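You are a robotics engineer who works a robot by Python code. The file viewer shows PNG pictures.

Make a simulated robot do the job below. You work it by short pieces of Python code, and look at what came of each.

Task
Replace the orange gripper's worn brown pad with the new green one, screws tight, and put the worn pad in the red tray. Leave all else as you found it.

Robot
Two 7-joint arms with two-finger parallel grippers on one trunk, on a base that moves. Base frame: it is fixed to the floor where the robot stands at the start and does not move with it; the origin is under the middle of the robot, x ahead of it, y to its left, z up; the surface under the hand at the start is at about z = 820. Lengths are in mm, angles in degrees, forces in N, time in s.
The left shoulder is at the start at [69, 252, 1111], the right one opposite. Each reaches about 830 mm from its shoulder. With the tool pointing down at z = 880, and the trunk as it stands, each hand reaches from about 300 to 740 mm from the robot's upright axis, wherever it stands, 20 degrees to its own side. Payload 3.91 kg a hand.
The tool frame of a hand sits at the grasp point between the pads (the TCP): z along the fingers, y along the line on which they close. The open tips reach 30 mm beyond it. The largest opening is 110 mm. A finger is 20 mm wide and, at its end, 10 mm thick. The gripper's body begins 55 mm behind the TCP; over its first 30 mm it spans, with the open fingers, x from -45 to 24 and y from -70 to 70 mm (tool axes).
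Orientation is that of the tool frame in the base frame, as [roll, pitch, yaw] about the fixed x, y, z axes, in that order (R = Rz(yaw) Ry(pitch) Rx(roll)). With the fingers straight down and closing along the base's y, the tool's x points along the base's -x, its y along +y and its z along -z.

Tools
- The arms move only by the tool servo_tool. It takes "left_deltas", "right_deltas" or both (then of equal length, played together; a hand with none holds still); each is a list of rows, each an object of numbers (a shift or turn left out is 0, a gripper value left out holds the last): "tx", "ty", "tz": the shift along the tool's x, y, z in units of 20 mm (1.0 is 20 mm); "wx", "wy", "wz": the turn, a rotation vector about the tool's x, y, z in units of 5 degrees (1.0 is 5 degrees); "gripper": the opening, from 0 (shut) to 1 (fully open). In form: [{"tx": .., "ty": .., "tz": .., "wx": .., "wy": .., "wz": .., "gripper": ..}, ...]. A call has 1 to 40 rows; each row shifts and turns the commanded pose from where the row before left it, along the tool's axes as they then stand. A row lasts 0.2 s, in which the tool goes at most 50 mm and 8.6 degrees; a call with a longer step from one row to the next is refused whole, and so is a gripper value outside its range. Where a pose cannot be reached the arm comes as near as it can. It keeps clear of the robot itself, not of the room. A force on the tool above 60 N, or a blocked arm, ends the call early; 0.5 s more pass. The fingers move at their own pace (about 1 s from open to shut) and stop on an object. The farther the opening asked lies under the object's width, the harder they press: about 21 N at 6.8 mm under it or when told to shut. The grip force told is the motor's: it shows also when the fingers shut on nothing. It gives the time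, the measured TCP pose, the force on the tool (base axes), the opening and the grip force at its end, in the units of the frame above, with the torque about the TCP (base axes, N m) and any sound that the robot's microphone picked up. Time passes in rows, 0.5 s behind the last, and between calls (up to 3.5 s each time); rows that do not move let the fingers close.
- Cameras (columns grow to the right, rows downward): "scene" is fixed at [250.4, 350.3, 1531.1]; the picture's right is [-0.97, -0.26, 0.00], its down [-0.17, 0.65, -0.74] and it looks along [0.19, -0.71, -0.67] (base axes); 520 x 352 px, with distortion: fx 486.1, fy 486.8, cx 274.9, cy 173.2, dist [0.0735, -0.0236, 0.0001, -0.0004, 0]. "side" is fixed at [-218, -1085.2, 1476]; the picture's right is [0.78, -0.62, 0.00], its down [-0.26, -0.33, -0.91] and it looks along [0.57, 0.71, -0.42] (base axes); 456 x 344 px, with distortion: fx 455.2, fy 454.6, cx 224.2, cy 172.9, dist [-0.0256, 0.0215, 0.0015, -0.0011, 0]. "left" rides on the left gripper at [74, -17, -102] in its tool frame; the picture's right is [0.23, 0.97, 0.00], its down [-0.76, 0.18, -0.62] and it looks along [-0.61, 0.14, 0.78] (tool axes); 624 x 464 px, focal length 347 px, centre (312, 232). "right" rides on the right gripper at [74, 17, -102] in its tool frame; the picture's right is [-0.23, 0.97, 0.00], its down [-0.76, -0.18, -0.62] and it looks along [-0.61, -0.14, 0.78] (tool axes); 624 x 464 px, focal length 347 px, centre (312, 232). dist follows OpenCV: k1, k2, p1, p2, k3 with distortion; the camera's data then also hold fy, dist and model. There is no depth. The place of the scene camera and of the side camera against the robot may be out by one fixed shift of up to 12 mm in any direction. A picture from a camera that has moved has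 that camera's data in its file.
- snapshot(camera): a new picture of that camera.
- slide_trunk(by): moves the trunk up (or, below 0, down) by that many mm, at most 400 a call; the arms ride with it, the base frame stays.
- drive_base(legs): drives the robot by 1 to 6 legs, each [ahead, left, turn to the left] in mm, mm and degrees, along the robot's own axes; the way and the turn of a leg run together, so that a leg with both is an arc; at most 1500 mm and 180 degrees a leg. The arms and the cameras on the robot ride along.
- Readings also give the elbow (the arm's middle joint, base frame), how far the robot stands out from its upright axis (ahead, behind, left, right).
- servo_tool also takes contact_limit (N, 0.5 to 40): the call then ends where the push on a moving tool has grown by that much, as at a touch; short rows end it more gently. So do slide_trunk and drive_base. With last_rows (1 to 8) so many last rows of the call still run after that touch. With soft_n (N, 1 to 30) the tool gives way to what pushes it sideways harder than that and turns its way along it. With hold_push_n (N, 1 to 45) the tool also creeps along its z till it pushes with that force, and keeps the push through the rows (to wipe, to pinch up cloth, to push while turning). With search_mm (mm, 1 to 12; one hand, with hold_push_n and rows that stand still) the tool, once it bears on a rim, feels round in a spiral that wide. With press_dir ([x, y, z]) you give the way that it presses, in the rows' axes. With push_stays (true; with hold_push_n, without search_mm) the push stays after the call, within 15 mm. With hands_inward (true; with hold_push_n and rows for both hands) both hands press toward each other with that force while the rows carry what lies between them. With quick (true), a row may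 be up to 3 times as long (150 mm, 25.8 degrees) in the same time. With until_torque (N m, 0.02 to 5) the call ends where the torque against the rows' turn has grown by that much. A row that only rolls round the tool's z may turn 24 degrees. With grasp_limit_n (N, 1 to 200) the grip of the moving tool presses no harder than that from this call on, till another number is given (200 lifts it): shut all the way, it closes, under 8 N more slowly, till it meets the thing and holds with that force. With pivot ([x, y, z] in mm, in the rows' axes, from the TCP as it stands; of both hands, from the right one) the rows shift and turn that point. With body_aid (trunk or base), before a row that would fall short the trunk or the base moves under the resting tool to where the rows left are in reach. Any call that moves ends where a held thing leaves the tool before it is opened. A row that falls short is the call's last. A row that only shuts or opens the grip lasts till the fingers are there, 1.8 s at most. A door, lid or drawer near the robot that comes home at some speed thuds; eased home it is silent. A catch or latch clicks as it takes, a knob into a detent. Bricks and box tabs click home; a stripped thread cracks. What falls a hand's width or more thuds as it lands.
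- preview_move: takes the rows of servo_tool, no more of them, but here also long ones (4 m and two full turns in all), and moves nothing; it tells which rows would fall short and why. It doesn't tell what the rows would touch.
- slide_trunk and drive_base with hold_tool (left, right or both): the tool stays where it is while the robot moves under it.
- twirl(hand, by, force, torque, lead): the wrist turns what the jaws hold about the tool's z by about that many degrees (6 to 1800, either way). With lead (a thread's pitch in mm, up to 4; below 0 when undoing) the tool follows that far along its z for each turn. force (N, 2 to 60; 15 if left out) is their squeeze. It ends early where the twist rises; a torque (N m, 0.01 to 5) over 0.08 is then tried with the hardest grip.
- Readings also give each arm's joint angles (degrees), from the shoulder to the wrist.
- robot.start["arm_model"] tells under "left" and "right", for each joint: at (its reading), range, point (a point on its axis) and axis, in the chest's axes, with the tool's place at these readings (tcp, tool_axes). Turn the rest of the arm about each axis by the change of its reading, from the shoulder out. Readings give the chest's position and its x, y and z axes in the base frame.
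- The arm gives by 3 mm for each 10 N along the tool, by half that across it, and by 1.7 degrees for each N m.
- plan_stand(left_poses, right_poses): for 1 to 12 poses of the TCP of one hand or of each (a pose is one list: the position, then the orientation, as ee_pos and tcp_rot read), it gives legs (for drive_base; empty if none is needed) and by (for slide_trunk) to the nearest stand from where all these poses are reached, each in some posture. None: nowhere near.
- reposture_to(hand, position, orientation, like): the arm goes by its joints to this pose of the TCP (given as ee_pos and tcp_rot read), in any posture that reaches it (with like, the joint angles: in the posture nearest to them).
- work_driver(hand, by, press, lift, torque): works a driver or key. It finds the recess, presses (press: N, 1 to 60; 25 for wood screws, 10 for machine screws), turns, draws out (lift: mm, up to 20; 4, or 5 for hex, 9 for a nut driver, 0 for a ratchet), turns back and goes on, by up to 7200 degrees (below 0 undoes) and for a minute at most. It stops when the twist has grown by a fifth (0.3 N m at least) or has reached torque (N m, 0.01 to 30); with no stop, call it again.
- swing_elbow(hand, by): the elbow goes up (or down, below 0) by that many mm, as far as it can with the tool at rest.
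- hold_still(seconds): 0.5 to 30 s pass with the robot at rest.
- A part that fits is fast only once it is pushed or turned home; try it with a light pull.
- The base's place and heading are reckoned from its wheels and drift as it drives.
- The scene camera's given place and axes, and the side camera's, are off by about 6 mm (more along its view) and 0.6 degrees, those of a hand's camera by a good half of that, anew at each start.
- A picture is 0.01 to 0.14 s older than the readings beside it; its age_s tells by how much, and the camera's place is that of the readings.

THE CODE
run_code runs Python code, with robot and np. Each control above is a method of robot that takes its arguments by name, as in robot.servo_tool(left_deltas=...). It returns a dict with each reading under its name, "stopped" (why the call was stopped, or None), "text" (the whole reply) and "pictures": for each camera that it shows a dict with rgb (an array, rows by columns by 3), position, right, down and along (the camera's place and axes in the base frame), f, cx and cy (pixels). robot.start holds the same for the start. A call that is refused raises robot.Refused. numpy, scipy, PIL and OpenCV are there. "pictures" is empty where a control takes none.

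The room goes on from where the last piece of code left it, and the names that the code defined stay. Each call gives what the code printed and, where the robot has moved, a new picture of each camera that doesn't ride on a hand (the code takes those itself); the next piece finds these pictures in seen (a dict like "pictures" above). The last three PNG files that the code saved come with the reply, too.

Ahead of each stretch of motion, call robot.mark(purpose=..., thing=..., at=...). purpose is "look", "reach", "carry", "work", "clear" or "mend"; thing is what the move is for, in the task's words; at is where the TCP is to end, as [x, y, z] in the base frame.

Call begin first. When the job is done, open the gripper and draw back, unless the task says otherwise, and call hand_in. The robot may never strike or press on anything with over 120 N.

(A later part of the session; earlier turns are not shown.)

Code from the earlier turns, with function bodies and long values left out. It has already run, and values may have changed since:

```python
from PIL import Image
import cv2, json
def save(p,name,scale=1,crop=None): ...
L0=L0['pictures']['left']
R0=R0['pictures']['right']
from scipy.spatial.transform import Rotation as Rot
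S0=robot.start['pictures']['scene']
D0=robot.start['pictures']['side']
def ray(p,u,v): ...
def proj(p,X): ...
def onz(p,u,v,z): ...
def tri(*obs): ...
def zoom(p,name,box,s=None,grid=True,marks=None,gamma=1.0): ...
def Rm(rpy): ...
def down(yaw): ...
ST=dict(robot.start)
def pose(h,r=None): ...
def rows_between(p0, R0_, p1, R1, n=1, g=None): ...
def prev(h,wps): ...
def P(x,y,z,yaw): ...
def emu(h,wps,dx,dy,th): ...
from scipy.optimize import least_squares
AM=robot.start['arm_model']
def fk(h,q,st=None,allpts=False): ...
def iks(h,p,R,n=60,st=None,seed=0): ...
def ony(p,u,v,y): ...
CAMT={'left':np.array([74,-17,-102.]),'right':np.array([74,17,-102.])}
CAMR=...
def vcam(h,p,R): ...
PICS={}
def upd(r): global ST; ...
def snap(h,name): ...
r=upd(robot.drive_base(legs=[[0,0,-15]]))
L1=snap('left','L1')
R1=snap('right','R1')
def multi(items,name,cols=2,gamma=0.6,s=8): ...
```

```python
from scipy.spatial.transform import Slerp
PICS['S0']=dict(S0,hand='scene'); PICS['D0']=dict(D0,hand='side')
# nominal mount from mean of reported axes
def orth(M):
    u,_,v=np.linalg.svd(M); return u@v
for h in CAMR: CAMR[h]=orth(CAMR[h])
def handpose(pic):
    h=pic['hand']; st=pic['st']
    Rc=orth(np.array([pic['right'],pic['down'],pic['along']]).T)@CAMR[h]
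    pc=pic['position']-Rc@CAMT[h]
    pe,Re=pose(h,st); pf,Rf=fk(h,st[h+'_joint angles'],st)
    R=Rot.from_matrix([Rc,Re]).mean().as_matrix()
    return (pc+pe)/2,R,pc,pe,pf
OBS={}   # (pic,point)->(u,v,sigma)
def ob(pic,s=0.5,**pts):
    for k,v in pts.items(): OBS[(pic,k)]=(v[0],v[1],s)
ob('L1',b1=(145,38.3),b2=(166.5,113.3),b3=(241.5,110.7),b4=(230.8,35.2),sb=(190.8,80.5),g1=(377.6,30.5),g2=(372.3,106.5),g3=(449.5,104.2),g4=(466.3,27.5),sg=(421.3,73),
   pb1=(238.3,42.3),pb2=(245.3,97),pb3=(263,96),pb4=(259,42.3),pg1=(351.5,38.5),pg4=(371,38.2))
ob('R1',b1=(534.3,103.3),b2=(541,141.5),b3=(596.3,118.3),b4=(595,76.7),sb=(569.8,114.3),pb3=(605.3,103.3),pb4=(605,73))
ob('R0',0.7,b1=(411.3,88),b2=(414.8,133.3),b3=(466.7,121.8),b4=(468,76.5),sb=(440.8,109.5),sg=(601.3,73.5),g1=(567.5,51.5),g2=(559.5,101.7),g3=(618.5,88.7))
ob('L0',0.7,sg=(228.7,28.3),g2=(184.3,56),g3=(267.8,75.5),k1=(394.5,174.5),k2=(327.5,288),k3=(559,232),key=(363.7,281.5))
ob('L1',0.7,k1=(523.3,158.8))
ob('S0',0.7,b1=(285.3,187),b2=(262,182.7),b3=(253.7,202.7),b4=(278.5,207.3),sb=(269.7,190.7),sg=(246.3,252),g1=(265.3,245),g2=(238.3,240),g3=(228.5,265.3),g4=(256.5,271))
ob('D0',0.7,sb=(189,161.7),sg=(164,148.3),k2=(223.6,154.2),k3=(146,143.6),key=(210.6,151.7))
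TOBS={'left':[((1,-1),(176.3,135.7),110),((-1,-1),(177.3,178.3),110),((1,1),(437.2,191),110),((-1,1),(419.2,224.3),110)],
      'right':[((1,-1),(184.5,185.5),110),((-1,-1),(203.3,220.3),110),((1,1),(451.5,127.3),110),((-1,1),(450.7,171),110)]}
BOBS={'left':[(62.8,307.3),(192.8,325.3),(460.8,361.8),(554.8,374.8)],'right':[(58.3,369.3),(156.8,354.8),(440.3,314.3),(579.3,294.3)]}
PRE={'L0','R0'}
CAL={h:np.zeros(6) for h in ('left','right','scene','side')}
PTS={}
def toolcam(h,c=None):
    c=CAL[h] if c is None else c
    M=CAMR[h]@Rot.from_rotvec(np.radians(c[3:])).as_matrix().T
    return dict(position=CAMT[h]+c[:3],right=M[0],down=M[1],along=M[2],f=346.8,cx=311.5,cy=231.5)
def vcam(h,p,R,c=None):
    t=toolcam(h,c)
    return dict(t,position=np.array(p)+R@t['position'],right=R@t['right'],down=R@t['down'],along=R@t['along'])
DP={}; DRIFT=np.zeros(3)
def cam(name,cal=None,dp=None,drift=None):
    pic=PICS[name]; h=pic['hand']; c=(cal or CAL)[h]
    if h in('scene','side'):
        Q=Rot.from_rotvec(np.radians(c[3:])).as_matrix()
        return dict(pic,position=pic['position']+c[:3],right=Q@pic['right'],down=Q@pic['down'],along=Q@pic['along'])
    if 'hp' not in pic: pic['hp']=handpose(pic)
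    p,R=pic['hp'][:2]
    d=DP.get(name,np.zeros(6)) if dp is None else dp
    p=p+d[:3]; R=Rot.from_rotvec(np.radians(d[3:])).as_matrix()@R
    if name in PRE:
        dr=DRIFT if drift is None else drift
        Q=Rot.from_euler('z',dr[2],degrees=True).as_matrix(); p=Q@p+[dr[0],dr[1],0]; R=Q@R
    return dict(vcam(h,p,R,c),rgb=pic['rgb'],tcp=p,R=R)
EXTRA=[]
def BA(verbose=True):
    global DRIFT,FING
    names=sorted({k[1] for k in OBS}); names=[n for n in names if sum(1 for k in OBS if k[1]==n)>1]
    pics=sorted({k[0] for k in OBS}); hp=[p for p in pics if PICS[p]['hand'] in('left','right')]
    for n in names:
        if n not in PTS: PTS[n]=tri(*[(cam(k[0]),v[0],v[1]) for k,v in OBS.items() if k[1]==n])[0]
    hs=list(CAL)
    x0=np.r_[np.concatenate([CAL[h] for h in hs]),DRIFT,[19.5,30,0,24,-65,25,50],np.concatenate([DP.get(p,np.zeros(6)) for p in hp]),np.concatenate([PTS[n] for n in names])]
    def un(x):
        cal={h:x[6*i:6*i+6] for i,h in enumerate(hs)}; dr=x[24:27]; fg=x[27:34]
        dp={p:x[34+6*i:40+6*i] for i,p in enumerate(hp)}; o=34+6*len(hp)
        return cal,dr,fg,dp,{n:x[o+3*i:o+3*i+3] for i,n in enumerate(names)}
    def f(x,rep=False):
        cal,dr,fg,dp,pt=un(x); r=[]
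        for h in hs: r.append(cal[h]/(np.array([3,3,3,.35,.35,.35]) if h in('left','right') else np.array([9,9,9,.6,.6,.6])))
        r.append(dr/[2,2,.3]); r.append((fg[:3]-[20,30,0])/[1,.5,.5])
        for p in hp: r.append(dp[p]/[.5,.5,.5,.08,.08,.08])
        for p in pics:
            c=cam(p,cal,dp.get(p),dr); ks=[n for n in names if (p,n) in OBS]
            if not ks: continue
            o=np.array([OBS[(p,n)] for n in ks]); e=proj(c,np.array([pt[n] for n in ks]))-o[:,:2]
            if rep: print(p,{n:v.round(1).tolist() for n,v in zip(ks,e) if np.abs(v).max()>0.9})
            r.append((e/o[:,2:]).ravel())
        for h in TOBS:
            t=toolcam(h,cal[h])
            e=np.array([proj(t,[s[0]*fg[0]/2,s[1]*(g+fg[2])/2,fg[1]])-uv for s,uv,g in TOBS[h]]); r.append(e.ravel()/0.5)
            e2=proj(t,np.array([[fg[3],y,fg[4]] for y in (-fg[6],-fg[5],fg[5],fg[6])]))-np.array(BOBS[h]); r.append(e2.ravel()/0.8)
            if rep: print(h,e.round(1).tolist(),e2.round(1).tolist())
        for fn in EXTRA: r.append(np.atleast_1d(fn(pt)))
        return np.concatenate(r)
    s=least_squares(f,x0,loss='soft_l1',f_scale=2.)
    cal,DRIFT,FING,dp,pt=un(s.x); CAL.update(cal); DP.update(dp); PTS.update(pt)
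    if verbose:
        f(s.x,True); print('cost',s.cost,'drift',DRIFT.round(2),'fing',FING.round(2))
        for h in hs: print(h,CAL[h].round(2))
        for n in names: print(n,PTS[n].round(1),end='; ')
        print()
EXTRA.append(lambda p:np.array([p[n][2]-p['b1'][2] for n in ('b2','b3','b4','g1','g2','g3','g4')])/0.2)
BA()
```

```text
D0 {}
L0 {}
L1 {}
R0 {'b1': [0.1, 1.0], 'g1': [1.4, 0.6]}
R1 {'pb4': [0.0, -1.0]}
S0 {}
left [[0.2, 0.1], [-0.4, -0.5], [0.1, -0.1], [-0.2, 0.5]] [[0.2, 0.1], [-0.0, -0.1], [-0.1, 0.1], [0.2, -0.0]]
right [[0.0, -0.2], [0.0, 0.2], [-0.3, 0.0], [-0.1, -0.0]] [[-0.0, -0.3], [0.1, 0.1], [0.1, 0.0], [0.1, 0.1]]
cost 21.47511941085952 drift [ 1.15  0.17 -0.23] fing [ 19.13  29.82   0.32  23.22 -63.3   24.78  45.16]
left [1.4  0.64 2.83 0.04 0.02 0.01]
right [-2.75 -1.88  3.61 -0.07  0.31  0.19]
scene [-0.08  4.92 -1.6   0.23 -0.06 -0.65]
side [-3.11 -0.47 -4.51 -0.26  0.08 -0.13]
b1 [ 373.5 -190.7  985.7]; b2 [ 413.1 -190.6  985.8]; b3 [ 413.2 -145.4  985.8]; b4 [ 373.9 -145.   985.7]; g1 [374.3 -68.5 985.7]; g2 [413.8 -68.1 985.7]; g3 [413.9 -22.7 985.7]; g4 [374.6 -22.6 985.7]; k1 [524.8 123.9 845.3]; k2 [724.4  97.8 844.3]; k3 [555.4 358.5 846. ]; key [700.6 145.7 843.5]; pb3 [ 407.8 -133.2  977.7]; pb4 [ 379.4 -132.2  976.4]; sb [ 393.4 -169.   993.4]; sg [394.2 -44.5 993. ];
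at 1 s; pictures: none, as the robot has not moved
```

```python
CMD={}
for h,n in (('left','L1'),('right','R1')):
    c=cam(n); CMD[h]=(c['tcp'].copy(),c['R'].copy()); print(h,CMD[h][0].round(1),Rot.from_matrix(c['R']).as_euler('xyz',degrees=True).round(2))
def RR(y): return down(y) if np.isscalar(y) else np.array(y)
def path(h,wps,g=None,v=40.,w=7.5,rnd=25.,ease=True,start=None):
    """smooth rows through waypoints [(pos,yaw or R)], corners rounded by rnd mm"""
    p0,R0_=start or CMD[h]
    Ps=[np.array(p0,float)]+[np.array(a[0],float) for a in wps]; Rs=[R0_]+[RR(a[1]) for a in wps]
    seg=[max(np.linalg.norm(Ps[i+1]-Ps[i])/v,np.degrees(Rot.from_matrix(Rs[i].T@Rs[i+1]).magnitude())/w,1e-3) for i in range(len(wps))]
    T=np.r_[0,np.cumsum(seg)]; sl=Slerp(T,Rot.from_matrix(Rs)); Ps=np.array(Ps)
    lin=lambda t:np.array([np.interp(t,T,Ps[:,k]) for k in range(3)])
    def at(t):
        for i in range(1,len(T)-1):
            r=min(rnd/v,seg[i-1]*.45,seg[i]*.45)
            if r>0 and abs(t-T[i])<r:
                s=(t-T[i]+r)/(2*r); return (1-s)**2*lin(T[i]-r)+2*s*(1-s)*Ps[i]+s*s*lin(T[i]+r)
        return lin(t)
    n=int(np.ceil(T[-1]))+(1 if ease else 0)
    wt=np.ones(n)
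    if ease and n>=3: wt[0]=wt[-1]=.5
    ts=np.minimum(np.cumsum(wt)/wt.sum()*T[-1],T[-1])
    rows=[];p,R=Ps[0],R0_
    for t in ts:
        q,Q=at(t),sl(t).as_matrix(); rows+=rows_between(p,R,q,Q); p,R=q,Q
    if g is not None:
        for r in rows: r['gripper']=float(np.clip(g/110.,0,1))
    return rows
def apply(h,rows,start=None):
    p,R=start or CMD[h]; p=p.copy()
    for r in rows:
        p=p+R@(20*np.array([r.get(k,0) for k in('tx','ty','tz')])); R=R@Rot.from_rotvec(np.radians(5*np.array([r.get(k,0) for k in('wx','wy','wz')]))).as_matrix()
    return p,R
def eul(R): return Rot.from_matrix(R).as_euler('xyz',degrees=True)
def brief(r,hs):
    print('t',r.get('time_s'),'stopped:',r['stopped'],{k:v for k,v in r.items() if not k.startswith(('left_','right_','chest')) and k not in('text','pictures','stopped','time_s','stands out','robot x, y, heading','trunk travel left (down, up)')})
    for h in hs:
        print(' ',h,'ee',r[h+'_ee_pos'],r[h+'_tcp_rot'],'cmd',CMD[h][0].round(1),eul(CMD[h][1]).round(1),'fk',fk(h,r[h+'_joint angles'],r)[0].round(1),'\n    F',r[h+'_contact_force'],'T',r[h+'_ft_torque'],'gap',r[h+'_finger_gap'],'grip',r[h+'_gripper_force'],'q',r[h+'_joint angles'],'chest',r['chest position'])
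def go(left=None,right=None,**kw):
    a={}
    if left and right:
        n=max(len(left),len(right)); left=left+[{'tx':0}]*(n-len(left)); right=right+[{'tx':0}]*(n-len(right))
    if left: a['left_deltas']=left
    if right: a['right_deltas']=right
    r=upd(robot.servo_tool(**a,**kw)); hs=[h for h,x in(('left',left),('right',right)) if x]
    for h,x in(('left',left),('right',right)):
        if x: CMD[h]=apply(h,x)
    brief(r,hs)
    if r['stopped']:
        for h in hs: CMD[h]=pose(h)
    return r
def pv(left=None,right=None):
    a={}
    if left: a['left_deltas']=left
    if right: a['right_deltas']=right
    print('preview:',robot.preview_move(**a)['text'][:300])
dc=cam('D0'); o,d=ray(dc,210.5,129.5); t=((PTS['key'][:2]-o[:2])@d[:2])/(d[:2]@d[:2]); H=o+t*d; print('handle',H)
NP=onz(cam('L1'),609,266,845); print('new pad',NP,onz(dc,183,139.5,845))
for W,yaw in (([620,130,1060],150),([640,140,1060],140),([640,150,1050],150),([700,146,1010],82)):
    c=vcam('left',W,down(yaw)); print(W,yaw,proj(c,[H,H+[6,45,0],H-[6,45,0],PTS['key'],[700,320,845],[700,320,885]]).round().tolist())
for p,yaw,tilt in [([370,-350,1075],260,25),([385,-345,1075],262,22),([375,-360,1065],258,28)]:
    R=down(yaw)@Rot.from_euler('y',-tilt,degrees=True).as_matrix()
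    c=vcam('right',p,R)
    print(p,yaw,tilt,c['position'].round(),proj(c,[[393,-167,993],[393,-167,1040],[393,-140,980]]).round().tolist())
    for m,q,e in iks('right',np.array(p),R,16)[:5]: print('   ',round(m),q.round(),e.round())
for m,q,e in iks('right',np.array([393,-168,1012]),down(270),16)[:5]: print('cap   ',round(m),q.round(),e.round())
```

```text
left [ 419.5 -105.5 1092.7] [ 1.7999e+02 -1.0000e-01  1.6479e+02]
right [ 260.4 -345.6 1188.4] [ 1.7993e+02 -1.0000e-02  1.6478e+02]
handle [701.35113309 145.11669934 929.45505691]
new pad [694.67878832 299.21795838 845.        ] [690.9620533  310.17836967 845.        ]
[620, 130, 1060] 150 [[358.0, 199.0], [417.0, 191.0], [302.0, 207.0], [350.0, 150.0], [542.0, 97.0], [568.0, 113.0]]
[640, 140, 1060] 140 [[353.0, 175.0], [414.0, 157.0], [297.0, 192.0], [345.0, 129.0], [546.0, 34.0], [576.0, 44.0]]
[640, 150, 1050] 150 [[328.0, 191.0], [389.0, 183.0], [268.0, 199.0], [325.0, 141.0], [525.0, 85.0], [551.0, 100.0]]
[700, 146, 1010] 82 [[312.0, 138.0], [333.0, 48.0], [296.0, 205.0], [311.0, 89.0], [346.0, -337.0], [355.0, -416.0]]
[370, -350, 1075] 260 25 [ 337. -452. 1134.] [[356.0, 233.0], [365.0, 281.0], [361.0, 232.0]]
    28 [134.  62. -84. 110. -59.  87. 137.] [  99. -576. 1161.]
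    11 [ 104.   54.  -45.  110.  110. -104.  -35.] [ 138. -563. 1075.]
    9 [  5. 138.  25. 110. -25.  60. 108.] [  68. -501. 1332.]
    7 [100.  51. -39. 110. -73. 108. 147.] [ 147. -556. 1058.]
[385, -345, 1075] 262 22 [ 356. -445. 1140.] [[366.0, 239.0], [375.0, 288.0], [370.0, 239.0]]
    26 [134.  58. -84. 107. -61.  89. 136.] [ 121. -567. 1165.]
    9 [ 108.   51.  -49.  107.  108. -106.  -37.] [ 156. -555. 1084.]
    6 [103.  48. -43. 107. -75. 109. 145.] [ 165. -548. 1068.]
    2 [ 168.   51. -130.  107.  136.  -71.  -58.] [  93. -539. 1270.]
[375, -360, 1065] 258 28 [ 338. -464. 1118.] [[371.0, 232.0], [380.0, 281.0], [375.0, 229.0]]
    31 [132.  64. -85. 109. -59.  84. 135.] [  89. -580. 1152.]
    28 [125.  63. -76. 109. 119. -87. -43.] [  95. -580. 1136.]
    17 [105.  58. -50. 109. 112. -98. -38.] [ 118. -572. 1082.]
    8 [ 162.   60. -123.  109.  133.  -72.  -54.] [  71. -565. 1227.]
    0 [ 89.  45. -24. 109. -79. 115. 148.] [ 161. -537. 1012.]
cap    20 [ 150.   22. -108.  111.  115.  -76.  -25.] [ 243. -430. 1265.]
cap    9 [ 118.   23.  -73.  111.   96. -106.  -16.] [ 281. -442. 1116.]
cap    7 [116.  22. -70. 111. -86. 108. 164.] [ 283. -439. 1103.]
cap    6 [ 115.   22.  -70.  111.   94. -109.  -16.] [ 283. -438. 1100.]
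cap    4 [ 113.   21.  -67.  111.   92. -111.  -16.] [ 285. -434. 1090.]
at 1 s; pictures: none, as the robot has not moved
```

```python
rows=path('left',[([640,150,1050],150)])
pv(left=rows)
robot.mark(purpose='reach',thing='hex key',at=[700,146,938])
go(left=rows)
L2=snap('left','L2'); save(L2,'a.png',2)
WR=(np.array([385,-345,1078.]),down(262)@Rot.from_euler('y',-26,degrees=True).as_matrix())
def ik(h,p,R,q0):
    rg=np.array(AM[h]['range'])
    def f(q):
        a,B=fk(h,q); return np.r_[a-p,300*Rot.from_matrix(R.T@B).as_rotvec(),0.02*(q-q0)]
    return least_squares(f,np.array(q0,float),bounds=(rg[:,0],rg[:,1])).x
q1=ik('right',*WR,[128,58,-79,108,117,-92,-42]); q0=np.array(ST['right_joint angles']); print(q1.round())
for t in np.linspace(0,1,9):
    p,R,pts=fk('right',q0+t*(q1-q0),allpts=True); print(p.round(),R[:,2].round(2),pts[3].round(),pts[5].round())
```

```text
preview: every row is in reach
t 3.8 stopped: None {"left joints allow a turn about the tool's z of": [190.0, -150.0]}
  left ee [639.4, 147.5, 1050.3] [-179.8, 0.0, 150.0] cmd [ 640.  150. 1050.] [180.   0. 150.] fk [ 639.7  149.6 1049.5] 
    F [-0.7, -0.1, -0.9] T [0.0, -0.03, -0.05] gap 109.9 grip 0.0 q [130.9, 44.8, -86.3, 80.1, 96.6, -103.2, 21.7] chest [49.6, -12.9, 1119.9]
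[128.  58. -77. 106. 119. -90. -44.]
[ 259. -345. 1189.] [ 0. -0. -1.] [ -12. -490. 1353.] [ 259. -345. 1379.]
[ 243. -410. 1196.] [ 0.12  0.11 -0.99] [ -68. -517. 1313.] [ 220. -430. 1383.]
[ 230. -458. 1182.] [ 0.23  0.23 -0.95] [-101. -542. 1259.] [ 187. -501. 1362.]
[ 232. -485. 1155.] [ 0.29  0.35 -0.89] [-107. -564. 1201.] [ 176. -552. 1324.]
[ 252. -489. 1124.] [ 0.31  0.46 -0.83] [ -87. -581. 1150.] [ 192. -577. 1281.]
[ 285. -470. 1099.] [ 0.28  0.55 -0.79] [ -46. -592. 1114.] [ 232. -574. 1249.]
[ 324. -434. 1085.] [ 0.21  0.58 -0.78] [   9. -595. 1101.] [ 284. -545. 1233.]
[ 358. -388. 1079.] [ 0.13  0.55 -0.83] [  67. -588. 1113.] [ 334. -493. 1236.]
[ 385. -345. 1078.] [ 0.06  0.43 -0.9 ] [ 119. -571. 1148.] [ 373. -428. 1249.]
at 4 s; pictures: scene, side, a.png
```

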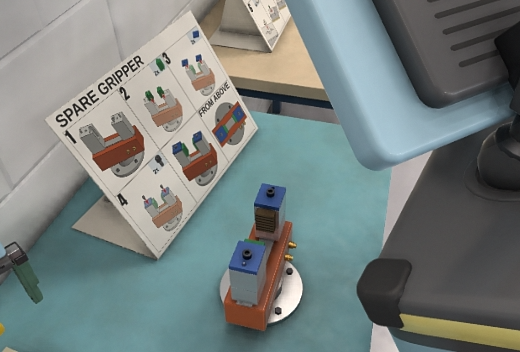

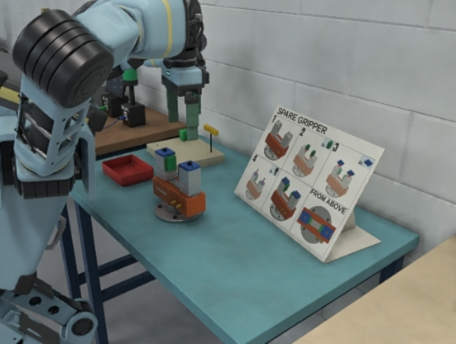

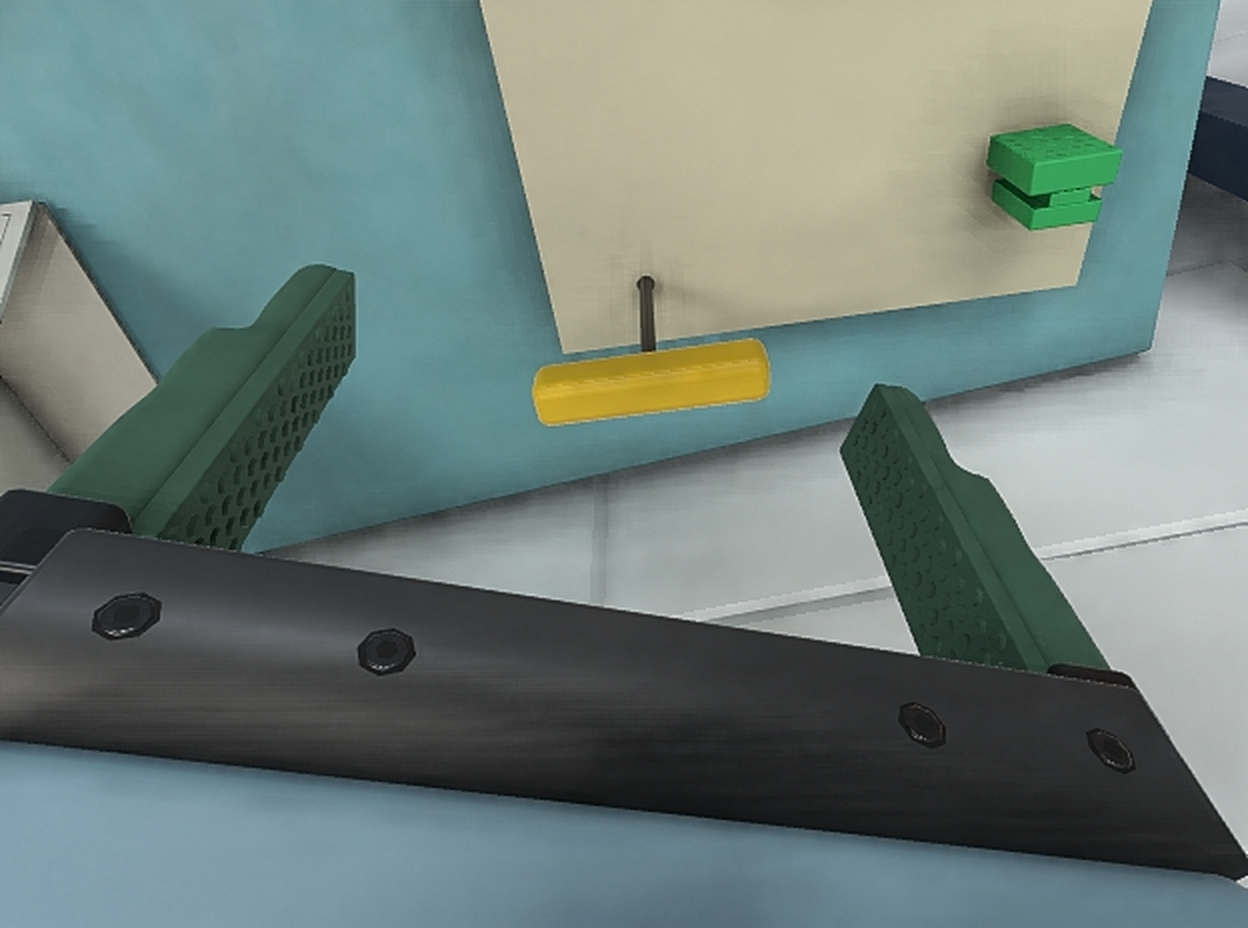

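```python
zoom(L2,'a.png',(255,125,395,225),gamma=0.8)
zoom(L2,'b.png',(485,52,570,152),gamma=0.8)
zoom(seen['scene'],'c.png',(40,0,270,270),grid=False)
print(handpose(L2)[2:])
```

```text
(array([ 641.02508851,  148.06998096, 1050.14116992]), array([ 639.4,  147.5, 1050.3]), array([ 639.70525202,  149.61278233, 1049.48075736]))
at 4 s; pictures: a.png, b.png, c.png
```

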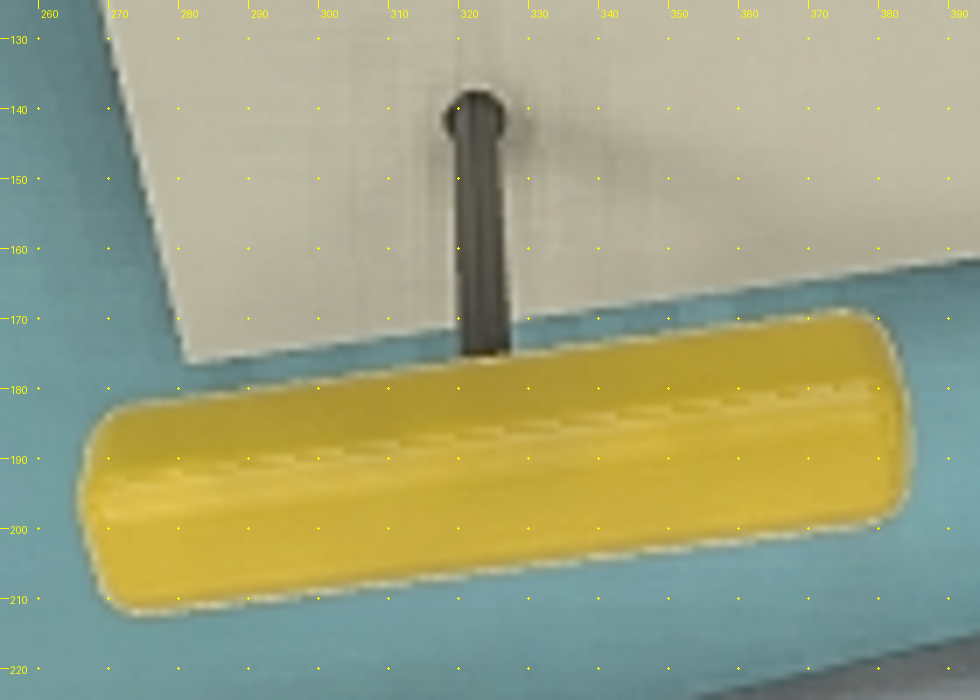

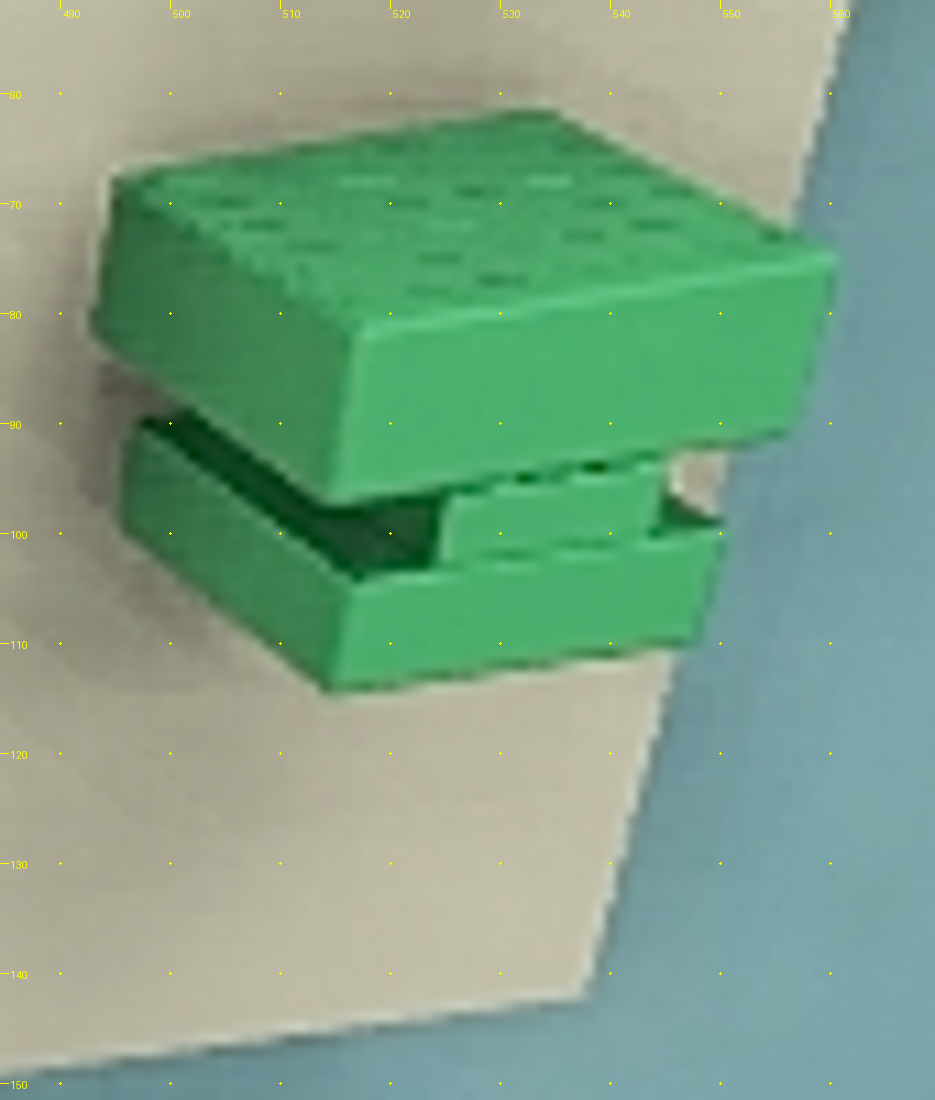

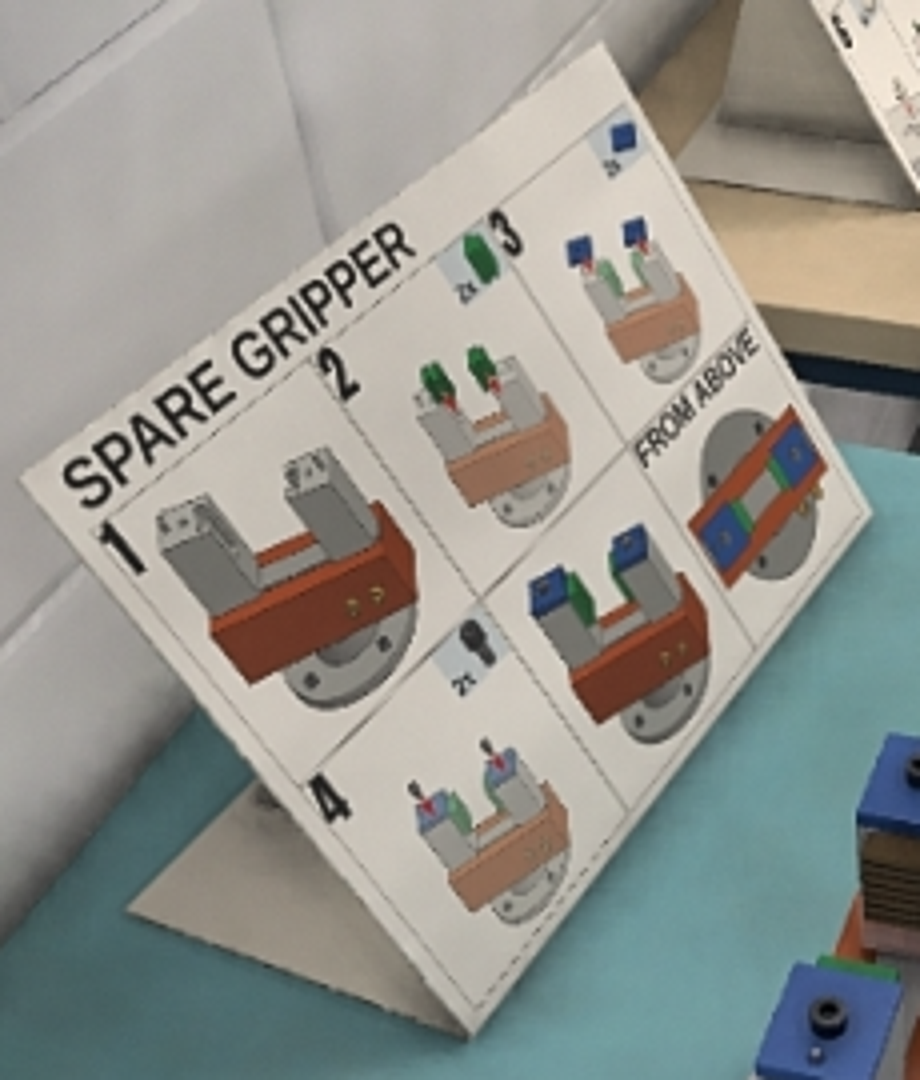

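```python
def handpose(pic):
    h=pic['hand']; st=pic['st']
    Rc=orth(np.array([pic['right'],pic['down'],pic['along']]).T)@CAMR[h]
    pc=pic['position']-Rc@CAMT[h]
    pe,Re=pose(h,st); pf,Rf=fk(h,st[h+'_joint angles'],st)
    R=Rot.from_matrix([Rc,Re,Rf]).mean(weights=[1,1,2]).as_matrix()
    return .15*pc+.15*pe+.7*pf,R,pc,pe,pf
for p in PICS.values(): p.pop('hp',None)
ob('L2',k2=(281.2,176.5),k4=(537.6,142.2),key=(322.3,141.5),n_bl=(494.7,67.3),n_bl2=(492.6,81.5),H=(325,190.5))
ob('L1',0.8,k4=(613.2,295.7),n_bl=(612.5,258.3),n_bl2=(607.3,264.2))
ob('D0',0.8,H=(210.4,129.4))
EXTRA.append(lambda p:np.array([p[n][2]-p['k2'][2] for n in ('k1','k3','k4','key','n_bl','n_bl2')])/0.3)
EXTRA.append(lambda p:(p['H'][:2]-p['key'][:2])/1.5)
BA()
c=cam('L2'); Hz=PTS['H'][2]
e1=onz(c,266.5,197.5,Hz); e2=onz(c,384,183.7,Hz); print(e1,e2,np.linalg.norm(e2-e1),np.degrees(np.arctan2(*(e2-e1)[1::-1])))
a=onz(c,275,182,Hz-8);b=onz(c,373,169,Hz-8);print(np.degrees(np.arctan2(*(b-a)[1::-1])))
a=onz(c,276,212.3,Hz+8);b=onz(c,378,199.3,Hz+8);print(np.degrees(np.arctan2(*(b-a)[1::-1])))
```

```text
D0 {}
L0 {}
L1 {}
L2 {}
R0 {'b1': [0.3, 1.2], 'g1': [1.3, 0.6]}
R1 {'b1': [0.9, 0.0]}
S0 {}
left [[0.2, 0.3], [-0.3, -0.4], [0.1, -0.2], [-0.1, 0.5]] [[0.2, 0.1], [-0.1, -0.1], [-0.1, -0.0], [0.3, -0.1]]
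right [[0.1, -0.2], [0.1, 0.1], [-0.3, -0.0], [-0.0, -0.1]] [[-0.1, -0.2], [0.1, 0.2], [0.0, 0.0], [0.0, 0.1]]
cost 22.50383086829375 drift [ 0.56  0.68 -0.33] fing [ 19.15  29.81   0.35  23.35 -63.39  24.75  45.11]
left [1.51 0.75 2.79 0.06 0.   0.06]
right [-2.64 -1.88  3.61 -0.07  0.26  0.2 ]
scene [ 0.18  3.91 -2.12  0.27 -0.07 -0.68]
side [-2.92  1.46 -7.7  -0.23 -0.12 -0.1 ]
H [697.3 142.7 933.1]; b1 [ 373.3 -190.3  986. ]; b2 [ 412.9 -190.3  986.1]; b3 [ 413.  -145.1  986.1]; b4 [ 373.7 -144.7  986.1]; g1 [374.2 -68.4 986. ]; g2 [413.6 -68.1 986. ]; g3 [413.7 -22.8 986.1]; g4 [374.5 -22.6 986. ]; k1 [523.5 121.6 848.7]; k2 [720.5  94.1 848.7]; k3 [554.9 354.2 848.7]; k4 [754.4 331.1 848.7]; key [697.1 142.4 848.6]; n_bl [676.2 291.9 848.7]; n_bl2 [687.1 290.5 848.7]; pb3 [ 407.5 -132.9  978. ]; pb4 [ 379.2 -131.9  976.7]; sb [ 393.2 -168.7  993.6]; sg [394.  -44.5 993.4]; 
[690.75426146  99.68574349 933.05106225] [703.93885674 184.7151767  933.05106225] 86.04555807627068 81.1859551144918
81.90234347158136
82.14544863566992
at 4 s; pictures: none, as the robot has not moved
```

```python
rows=path('left',[([697.2,142.5,990],82)],g=50)
pv(left=rows)
go(left=rows)
L3=snap('left','L3'); c=cam('L3')
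Hc=PTS['H']; u=np.array([np.cos(np.radians(82)),np.sin(np.radians(82)),0]); w=np.array([u[1],-u[0],0])
box=[Hc+a*42*u+b*8*w+[0,0,k*8] for a in(-1,1) for b in(-1,1) for k in(-1,1)]
zoom(L3,'a.png',(200,30,440,290),marks=proj(c,box+[PTS['key'],PTS['k2']]),gamma=0.8)
```

```text
preview: every row is in reach
t 6.5 stopped: None {"left joints allow a turn about the tool's z of": [110.0, -220.0]}
  left ee [696.5, 141.9, 988.3] [-179.9, -0.1, 82.1] cmd [697.2 142.5 990. ] [180.   0.  82.] fk [696.9 140.6 989.1] 
    F [-0.4, -1.0, -0.3] T [-0.01, -0.01, -0.02] gap 49.9 grip 0.0 q [124.4, 37.5, -87.4, 64.3, 91.5, -97.3, -55.7] chest [50.5, -13.9, 1120.7]
at 6 s; pictures: scene, side, a.png
```

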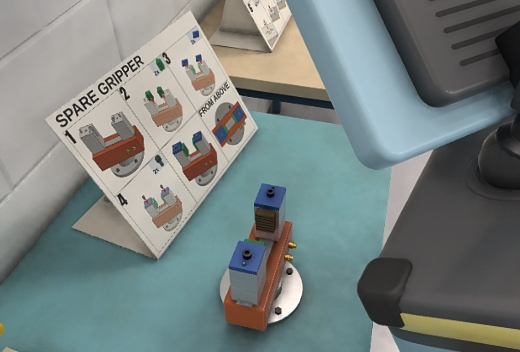

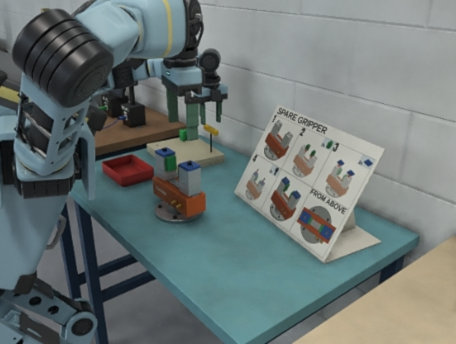

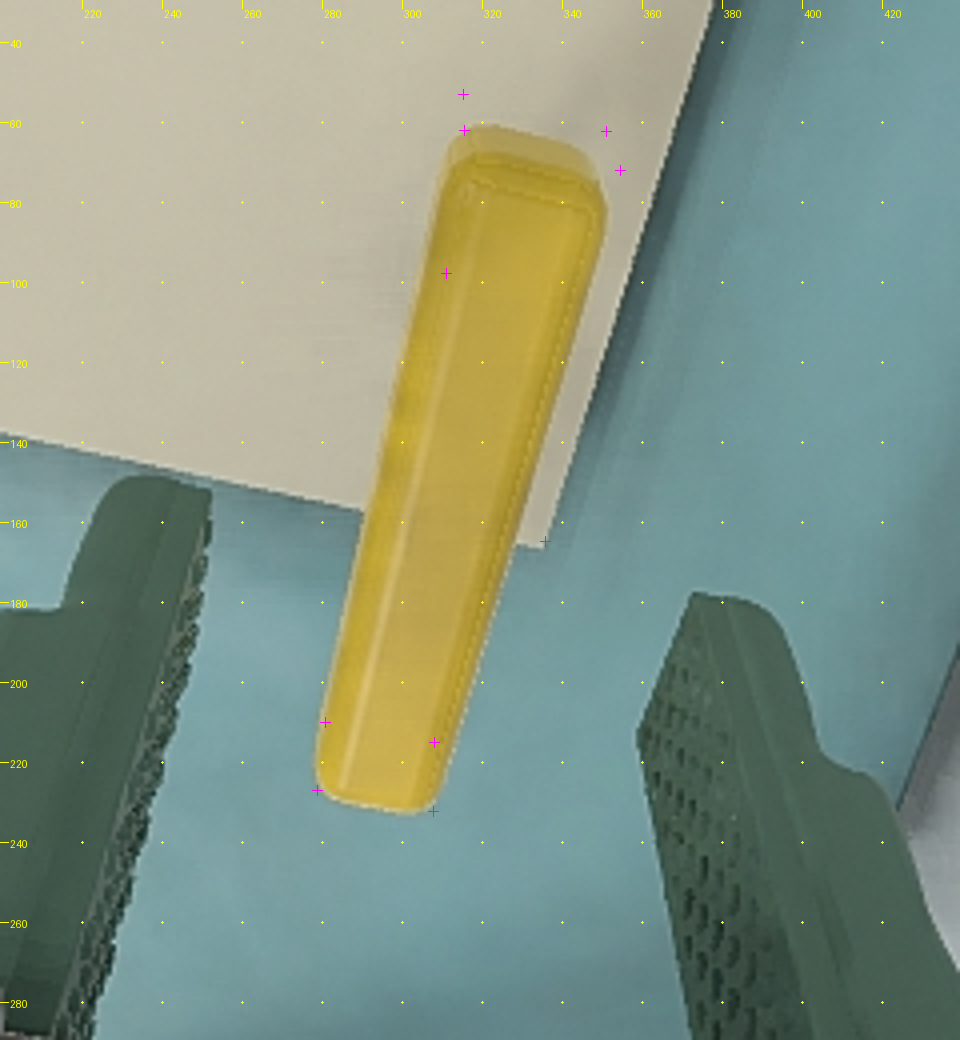

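```python
CHEST=[]
for n in ('L1','L2','L3'): CHEST.append((PICS[n]['st']['chest position'],PICS[n]['st']['chest axes']))
_upd=upd
def upd(r):
    _upd(r)
    if 'chest position' in r: CHEST.append((r['chest position'],r['chest axes']))
    return r
def chestavg(st):
    cp=np.array(st['chest position']); L=[c for c in CHEST if np.linalg.norm(np.array(c[0])-cp)<3.5]
    if not L: return st
    return {'chest position':np.mean([c[0] for c in L],0),'chest axes':orth(np.mean([c[1] for c in L],0))}
def fkq(h,st=None):
    st=st or ST; return fk(h,st[h+'_joint angles'],chestavg(st))
def handpose(pic):
    h=pic['hand']; st=pic['st']
    Rc=orth(np.array([pic['right'],pic['down'],pic['along']]).T)@CAMR[h]
    pc=pic['position']-Rc@CAMT[h]
    pe,Re=pose(h,st); pf,Rf=fkq(h,st)
    R=Rot.from_matrix([Rc,Re,Rf]).mean(weights=[1,1,4]).as_matrix()
    return .1*pc+.1*pe+.8*pf,R,pc,pe,pf
for p in PICS.values(): p.pop('hp',None)
for n in ('L1','L2','L3'): print(n,np.round(handpose(PICS[n])[2:],1).tolist())
print([np.round(eul(orth(np.array(c[1]).T)),2).tolist() for c in CHEST])
ob('L3',k2=(335.5,166.3))
TOBS['left']+=[((1,-1),(252.3,152),50),((1,1),(373,177.3),50),((-1,1),(358.5,213.5),50)]
BA(False)
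def contour(rgb,fn,box,up=4):
    x0,y0,x1,y1=box; a=cv2.resize(rgb[y0:y1,x0:x1].astype(np.float32),None,fx=up,fy=up,interpolation=cv2.INTER_CUBIC)
    m=fn(a).astype(np.uint8); cs,_=cv2.findContours(m,cv2.RETR_EXTERNAL,cv2.CHAIN_APPROX_NONE)
    c=max(cs,key=cv2.contourArea)[:,0].astype(float)
    return (c+.5)/up-.5+[x0,y0]
yel=lambda a:(a[...,0]-a[...,2]>62)
C2=contour(L2['rgb'],yel,(255,150,395,225)); C3=contour(L3['rgb'],yel,(260,45,370,245))
sph=np.array([[np.cos(a)*np.cos(b),np.sin(a)*np.cos(b),np.sin(b)] for a in np.linspace(0,6.283,24,endpoint=False) for b in np.linspace(-1.571,1.571,13)])
sg=np.array([[a,b,k] for a in(-1,1) for b in(-1,1) for k in(-1,1)])
dirs=np.array([[np.cos(a),np.sin(a)] for a in np.linspace(0,6.283,48,endpoint=False)])
def f(x):
    P_=((sg*(x[4:7]-x[7]))[:,None]+sph*x[7]).reshape(-1,3)@Rot.from_euler('z',x[3],degrees=True).as_matrix().T+x[:3]
    return np.concatenate([(proj(cam(n),P_)@dirs.T).max(0)-(C@dirs.T).max(0) for n,C in(('L2',C2),('L3',C3))])
s=least_squares(f,np.r_[PTS['H'],82,42,8,8,3]); print(s.x.round(2),np.std(s.fun)); print(PTS['key'],PTS['H'],cam('L3')['tcp'],CAL['left'])
```

```text
L1 [[419.7, -105.0, 1092.9], [419.4, -106.1, 1093.2], [419.4, -105.6, 1092.8]]
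L2 [[641.0, 148.1, 1050.1], [639.4, 147.5, 1050.3], [640.1, 149.4, 1049.9]]
L3 [[695.5, 142.1, 989.7], [696.5, 141.9, 988.3], [696.3, 141.5, 988.0]]
[[-0.01, 28.98, -15.23], [0.0, 28.97, -15.24], [-0.0, 28.89, -15.24]]
[696.52 142.77 934.99  81.95  41.81   8.65   9.63   4.9 ] 0.21208596589624232
[696.62627042 142.71623898 849.57427209] [696.88832411 142.97201598 934.09488871] [696.37693297 141.48891161 988.24080173] [2.01935636 0.50503195 1.82993926 0.03996286 0.03735944 0.02853497]
at 6 s; pictures: none, as the robot has not moved
```

```python
def rel(h,d,R=None,**kw):
    return path(h,[(CMD[h][0]+np.array(d,float),CMD[h][1] if R is None else R)],**kw)
KEY=np.array([696.5,142.8,935.])
d=KEY-cam('L3')['tcp']
rows=rel('left',d,g=50,v=25)+[{'gripper':0.0}]
r=go(left=rows)
KEYCMD=(CMD['left'][0].copy(),CMD['left'][1].copy()); KEYFK=fkq('left'); print(KEYFK[0],eul(KEYFK[1]))
L4=snap('left','L4'); zoom(L4,'a.png',(200,30,440,310),gamma=0.8,marks=proj(cam('L4'),[PTS['key'],PTS['k2']]))
```

```text
t 8.3 stopped: None {"left joints allow a turn about the tool's z of": [110.0, -220.0]}
  left ee [696.2, 142.2, 935.1] [180.0, 0.0, 82.3] cmd [697.3 143.8 936.8] [-180.    0.   82.] fk [697.6 141.5 934.7] 
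    F [0.2, -0.3, -0.3] T [0.04, -0.04, -0.03] gap 17.5 grip 20.6 q [118.9, 38.3, -87.4, 65.7, 89.0, -92.4, -55.1] chest [50.5, -13.9, 1120.7]
[697.03020444 142.2038334  933.8818372 ] [-1.79907155e+02  3.36786544e-02  8.22854953e+01]
at 8 s; pictures: scene, side, a.png
```

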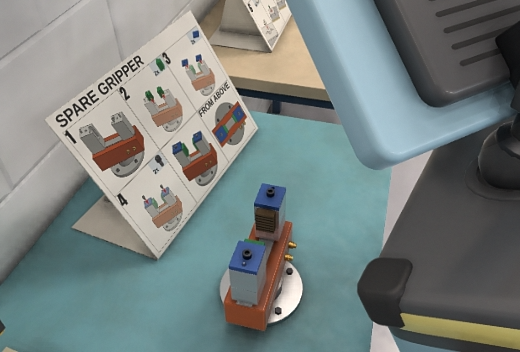

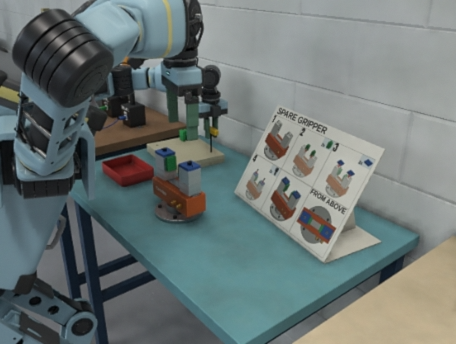

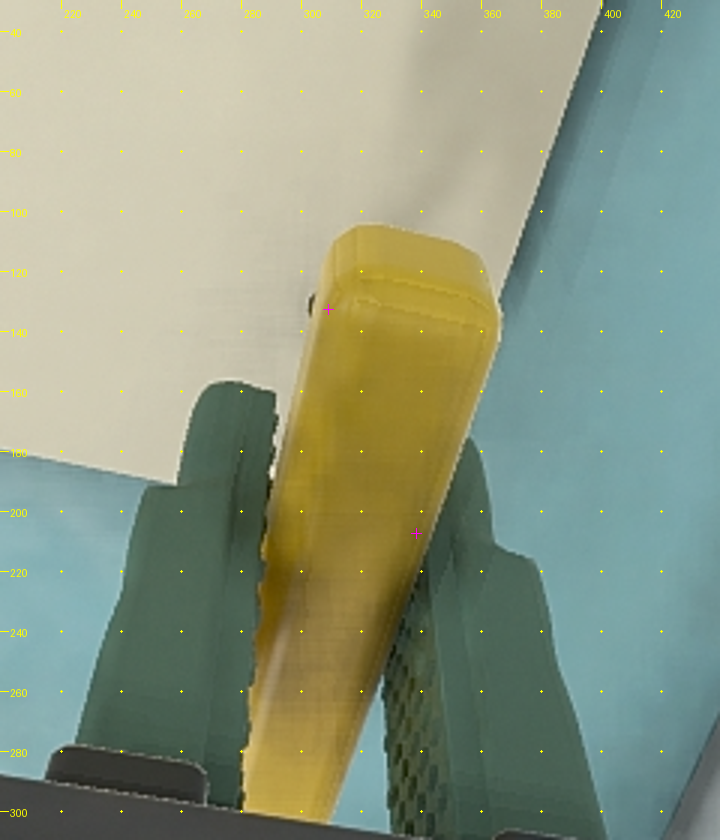

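```python
robot.mark(purpose='reach',thing='blue cap over the worn brown pad',at=WR[0].tolist())
r=upd(robot.reposture_to(hand='right',position=WR[0].tolist(),orientation=eul(WR[1]).tolist(),like=q1.tolist()))
CMD['right']=(WR[0].copy(),WR[1].copy()); brief(r,['right'])
R2=snap('right','R2')
SB=PTS['sb'].copy()
p=CMD['left'][0]
rows=path('left',[(p+[0,0,45],82)],v=20)
st=apply('left',rows)
rows=rows[:-1]; st=apply('left',rows)
rows+=path('left',[(p+[0,0,70],82),([600,40,1120],84),([SB[0]+40,SB[1]+40,1135],88),([SB[0],SB[1],1128],90)],start=st,rnd=30)
pv(left=rows)
robot.mark(purpose='carry',thing='hex key',at=[SB[0],SB[1],1128])
go(left=rows)
L5=snap('left','L5'); R3=snap('right','R3')
save(R3,'a.png',2); zoom(L5,'b.png',(200,30,440,310),gamma=0.8)
```

```text
t 13.0 stopped: None {}
  right ee [385.3, -345.3, 1078.2] [179.8, 26.1, -98.3] cmd [ 385. -345. 1078.] [180.  26. -98.] fk [ 385.  -346.3 1078.2] 
    F [0.4, 0.1, 0.3] T [-0.02, 0.04, 0.01] gap 109.9 grip 0.1 q [130.5, 58.6, -80.3, 106.5, 120.5, -88.5, -44.2] chest [50.1, -14.4, 1119.4]
preview: every row is in reach
t 16.9 stopped: None {"left joints allow a turn about the tool's z of": [180.0, -90.0]}
  left ee [392.5, -169.6, 1126.6] [-179.9, 0.2, 89.9] cmd [ 392.6 -169.  1128. ] [180.   0.  90.] fk [ 392.5 -170.9 1127.2] 
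    F [-0.4, -0.1, -0.5] T [0.01, 0.0, -0.01] gap 17.5 grip 21.3 q [146.6, 2.8, -86.8, 84.1, 117.1, -96.6, 9.0] chest [49.3, -14.1, 1120.0]
at 17 s; pictures: scene, side, a.png, b.png
```

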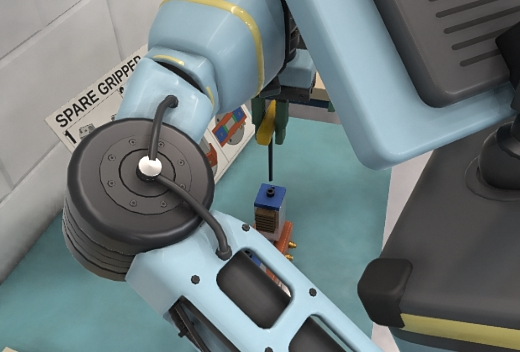

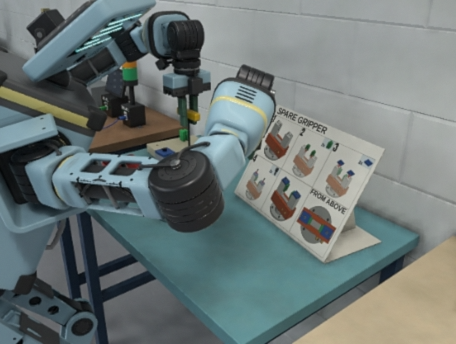

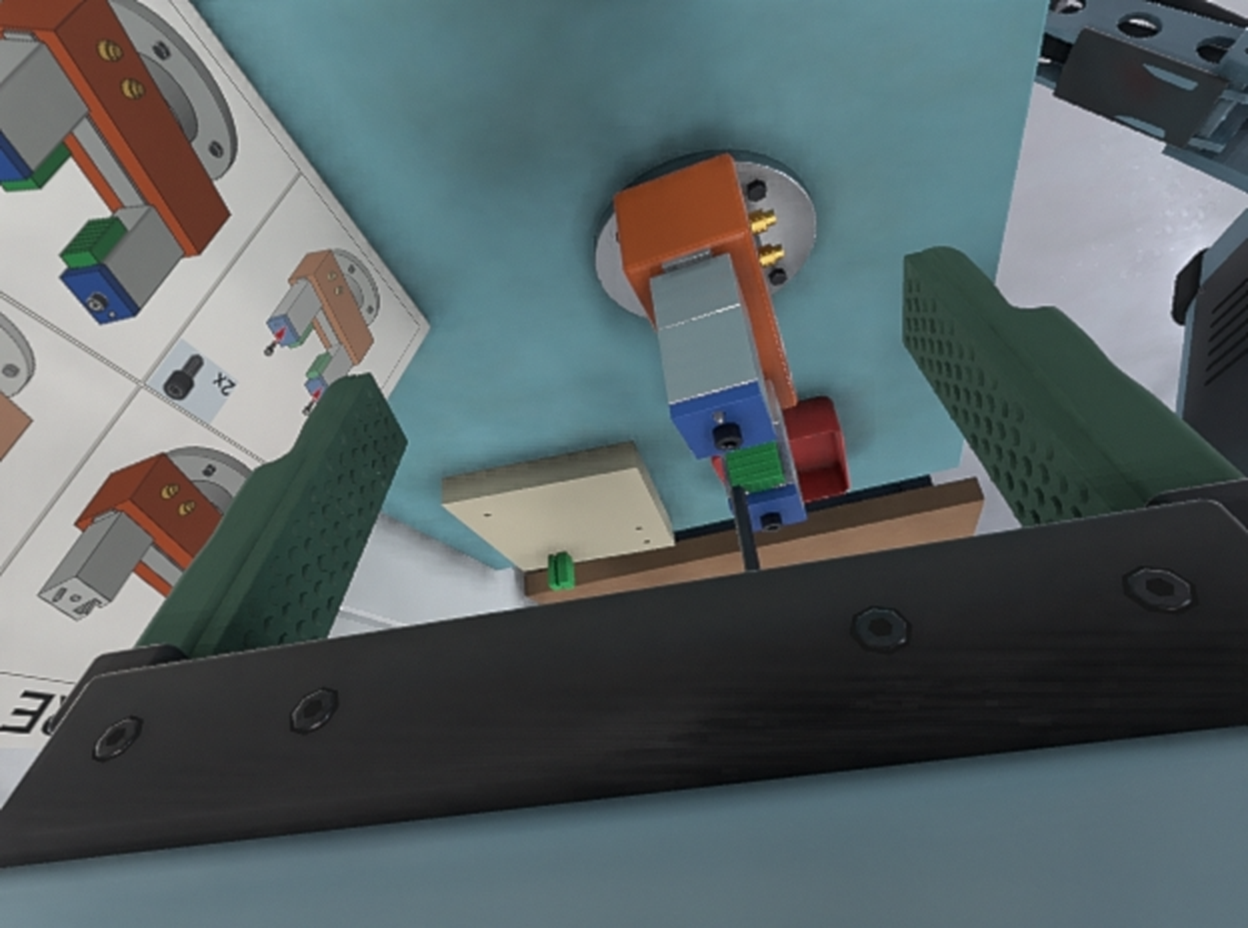

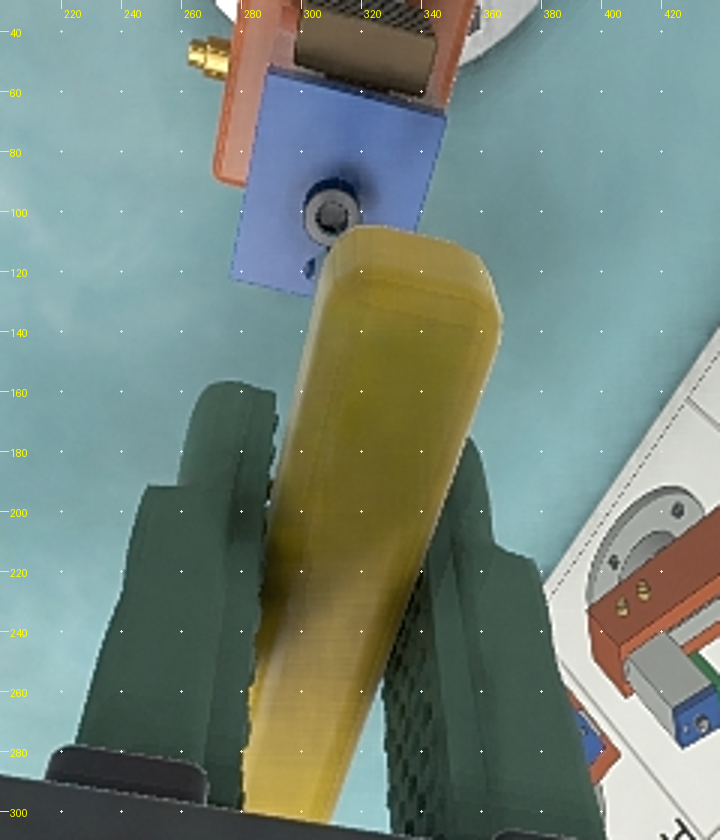

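```python
S5=dict(seen['scene'],hand='scene'); PICS['S5']=S5
zoom(R3,'a.png',(322,180,412,290),gamma=0.6)
zoom(L5,'b.png',(265,25,365,135),gamma=0.7)
zoom(S5,'c.png',(240,130,300,215),gamma=0.6)
```

```text
at 17 s; pictures: a.png, b.png, c.png
```

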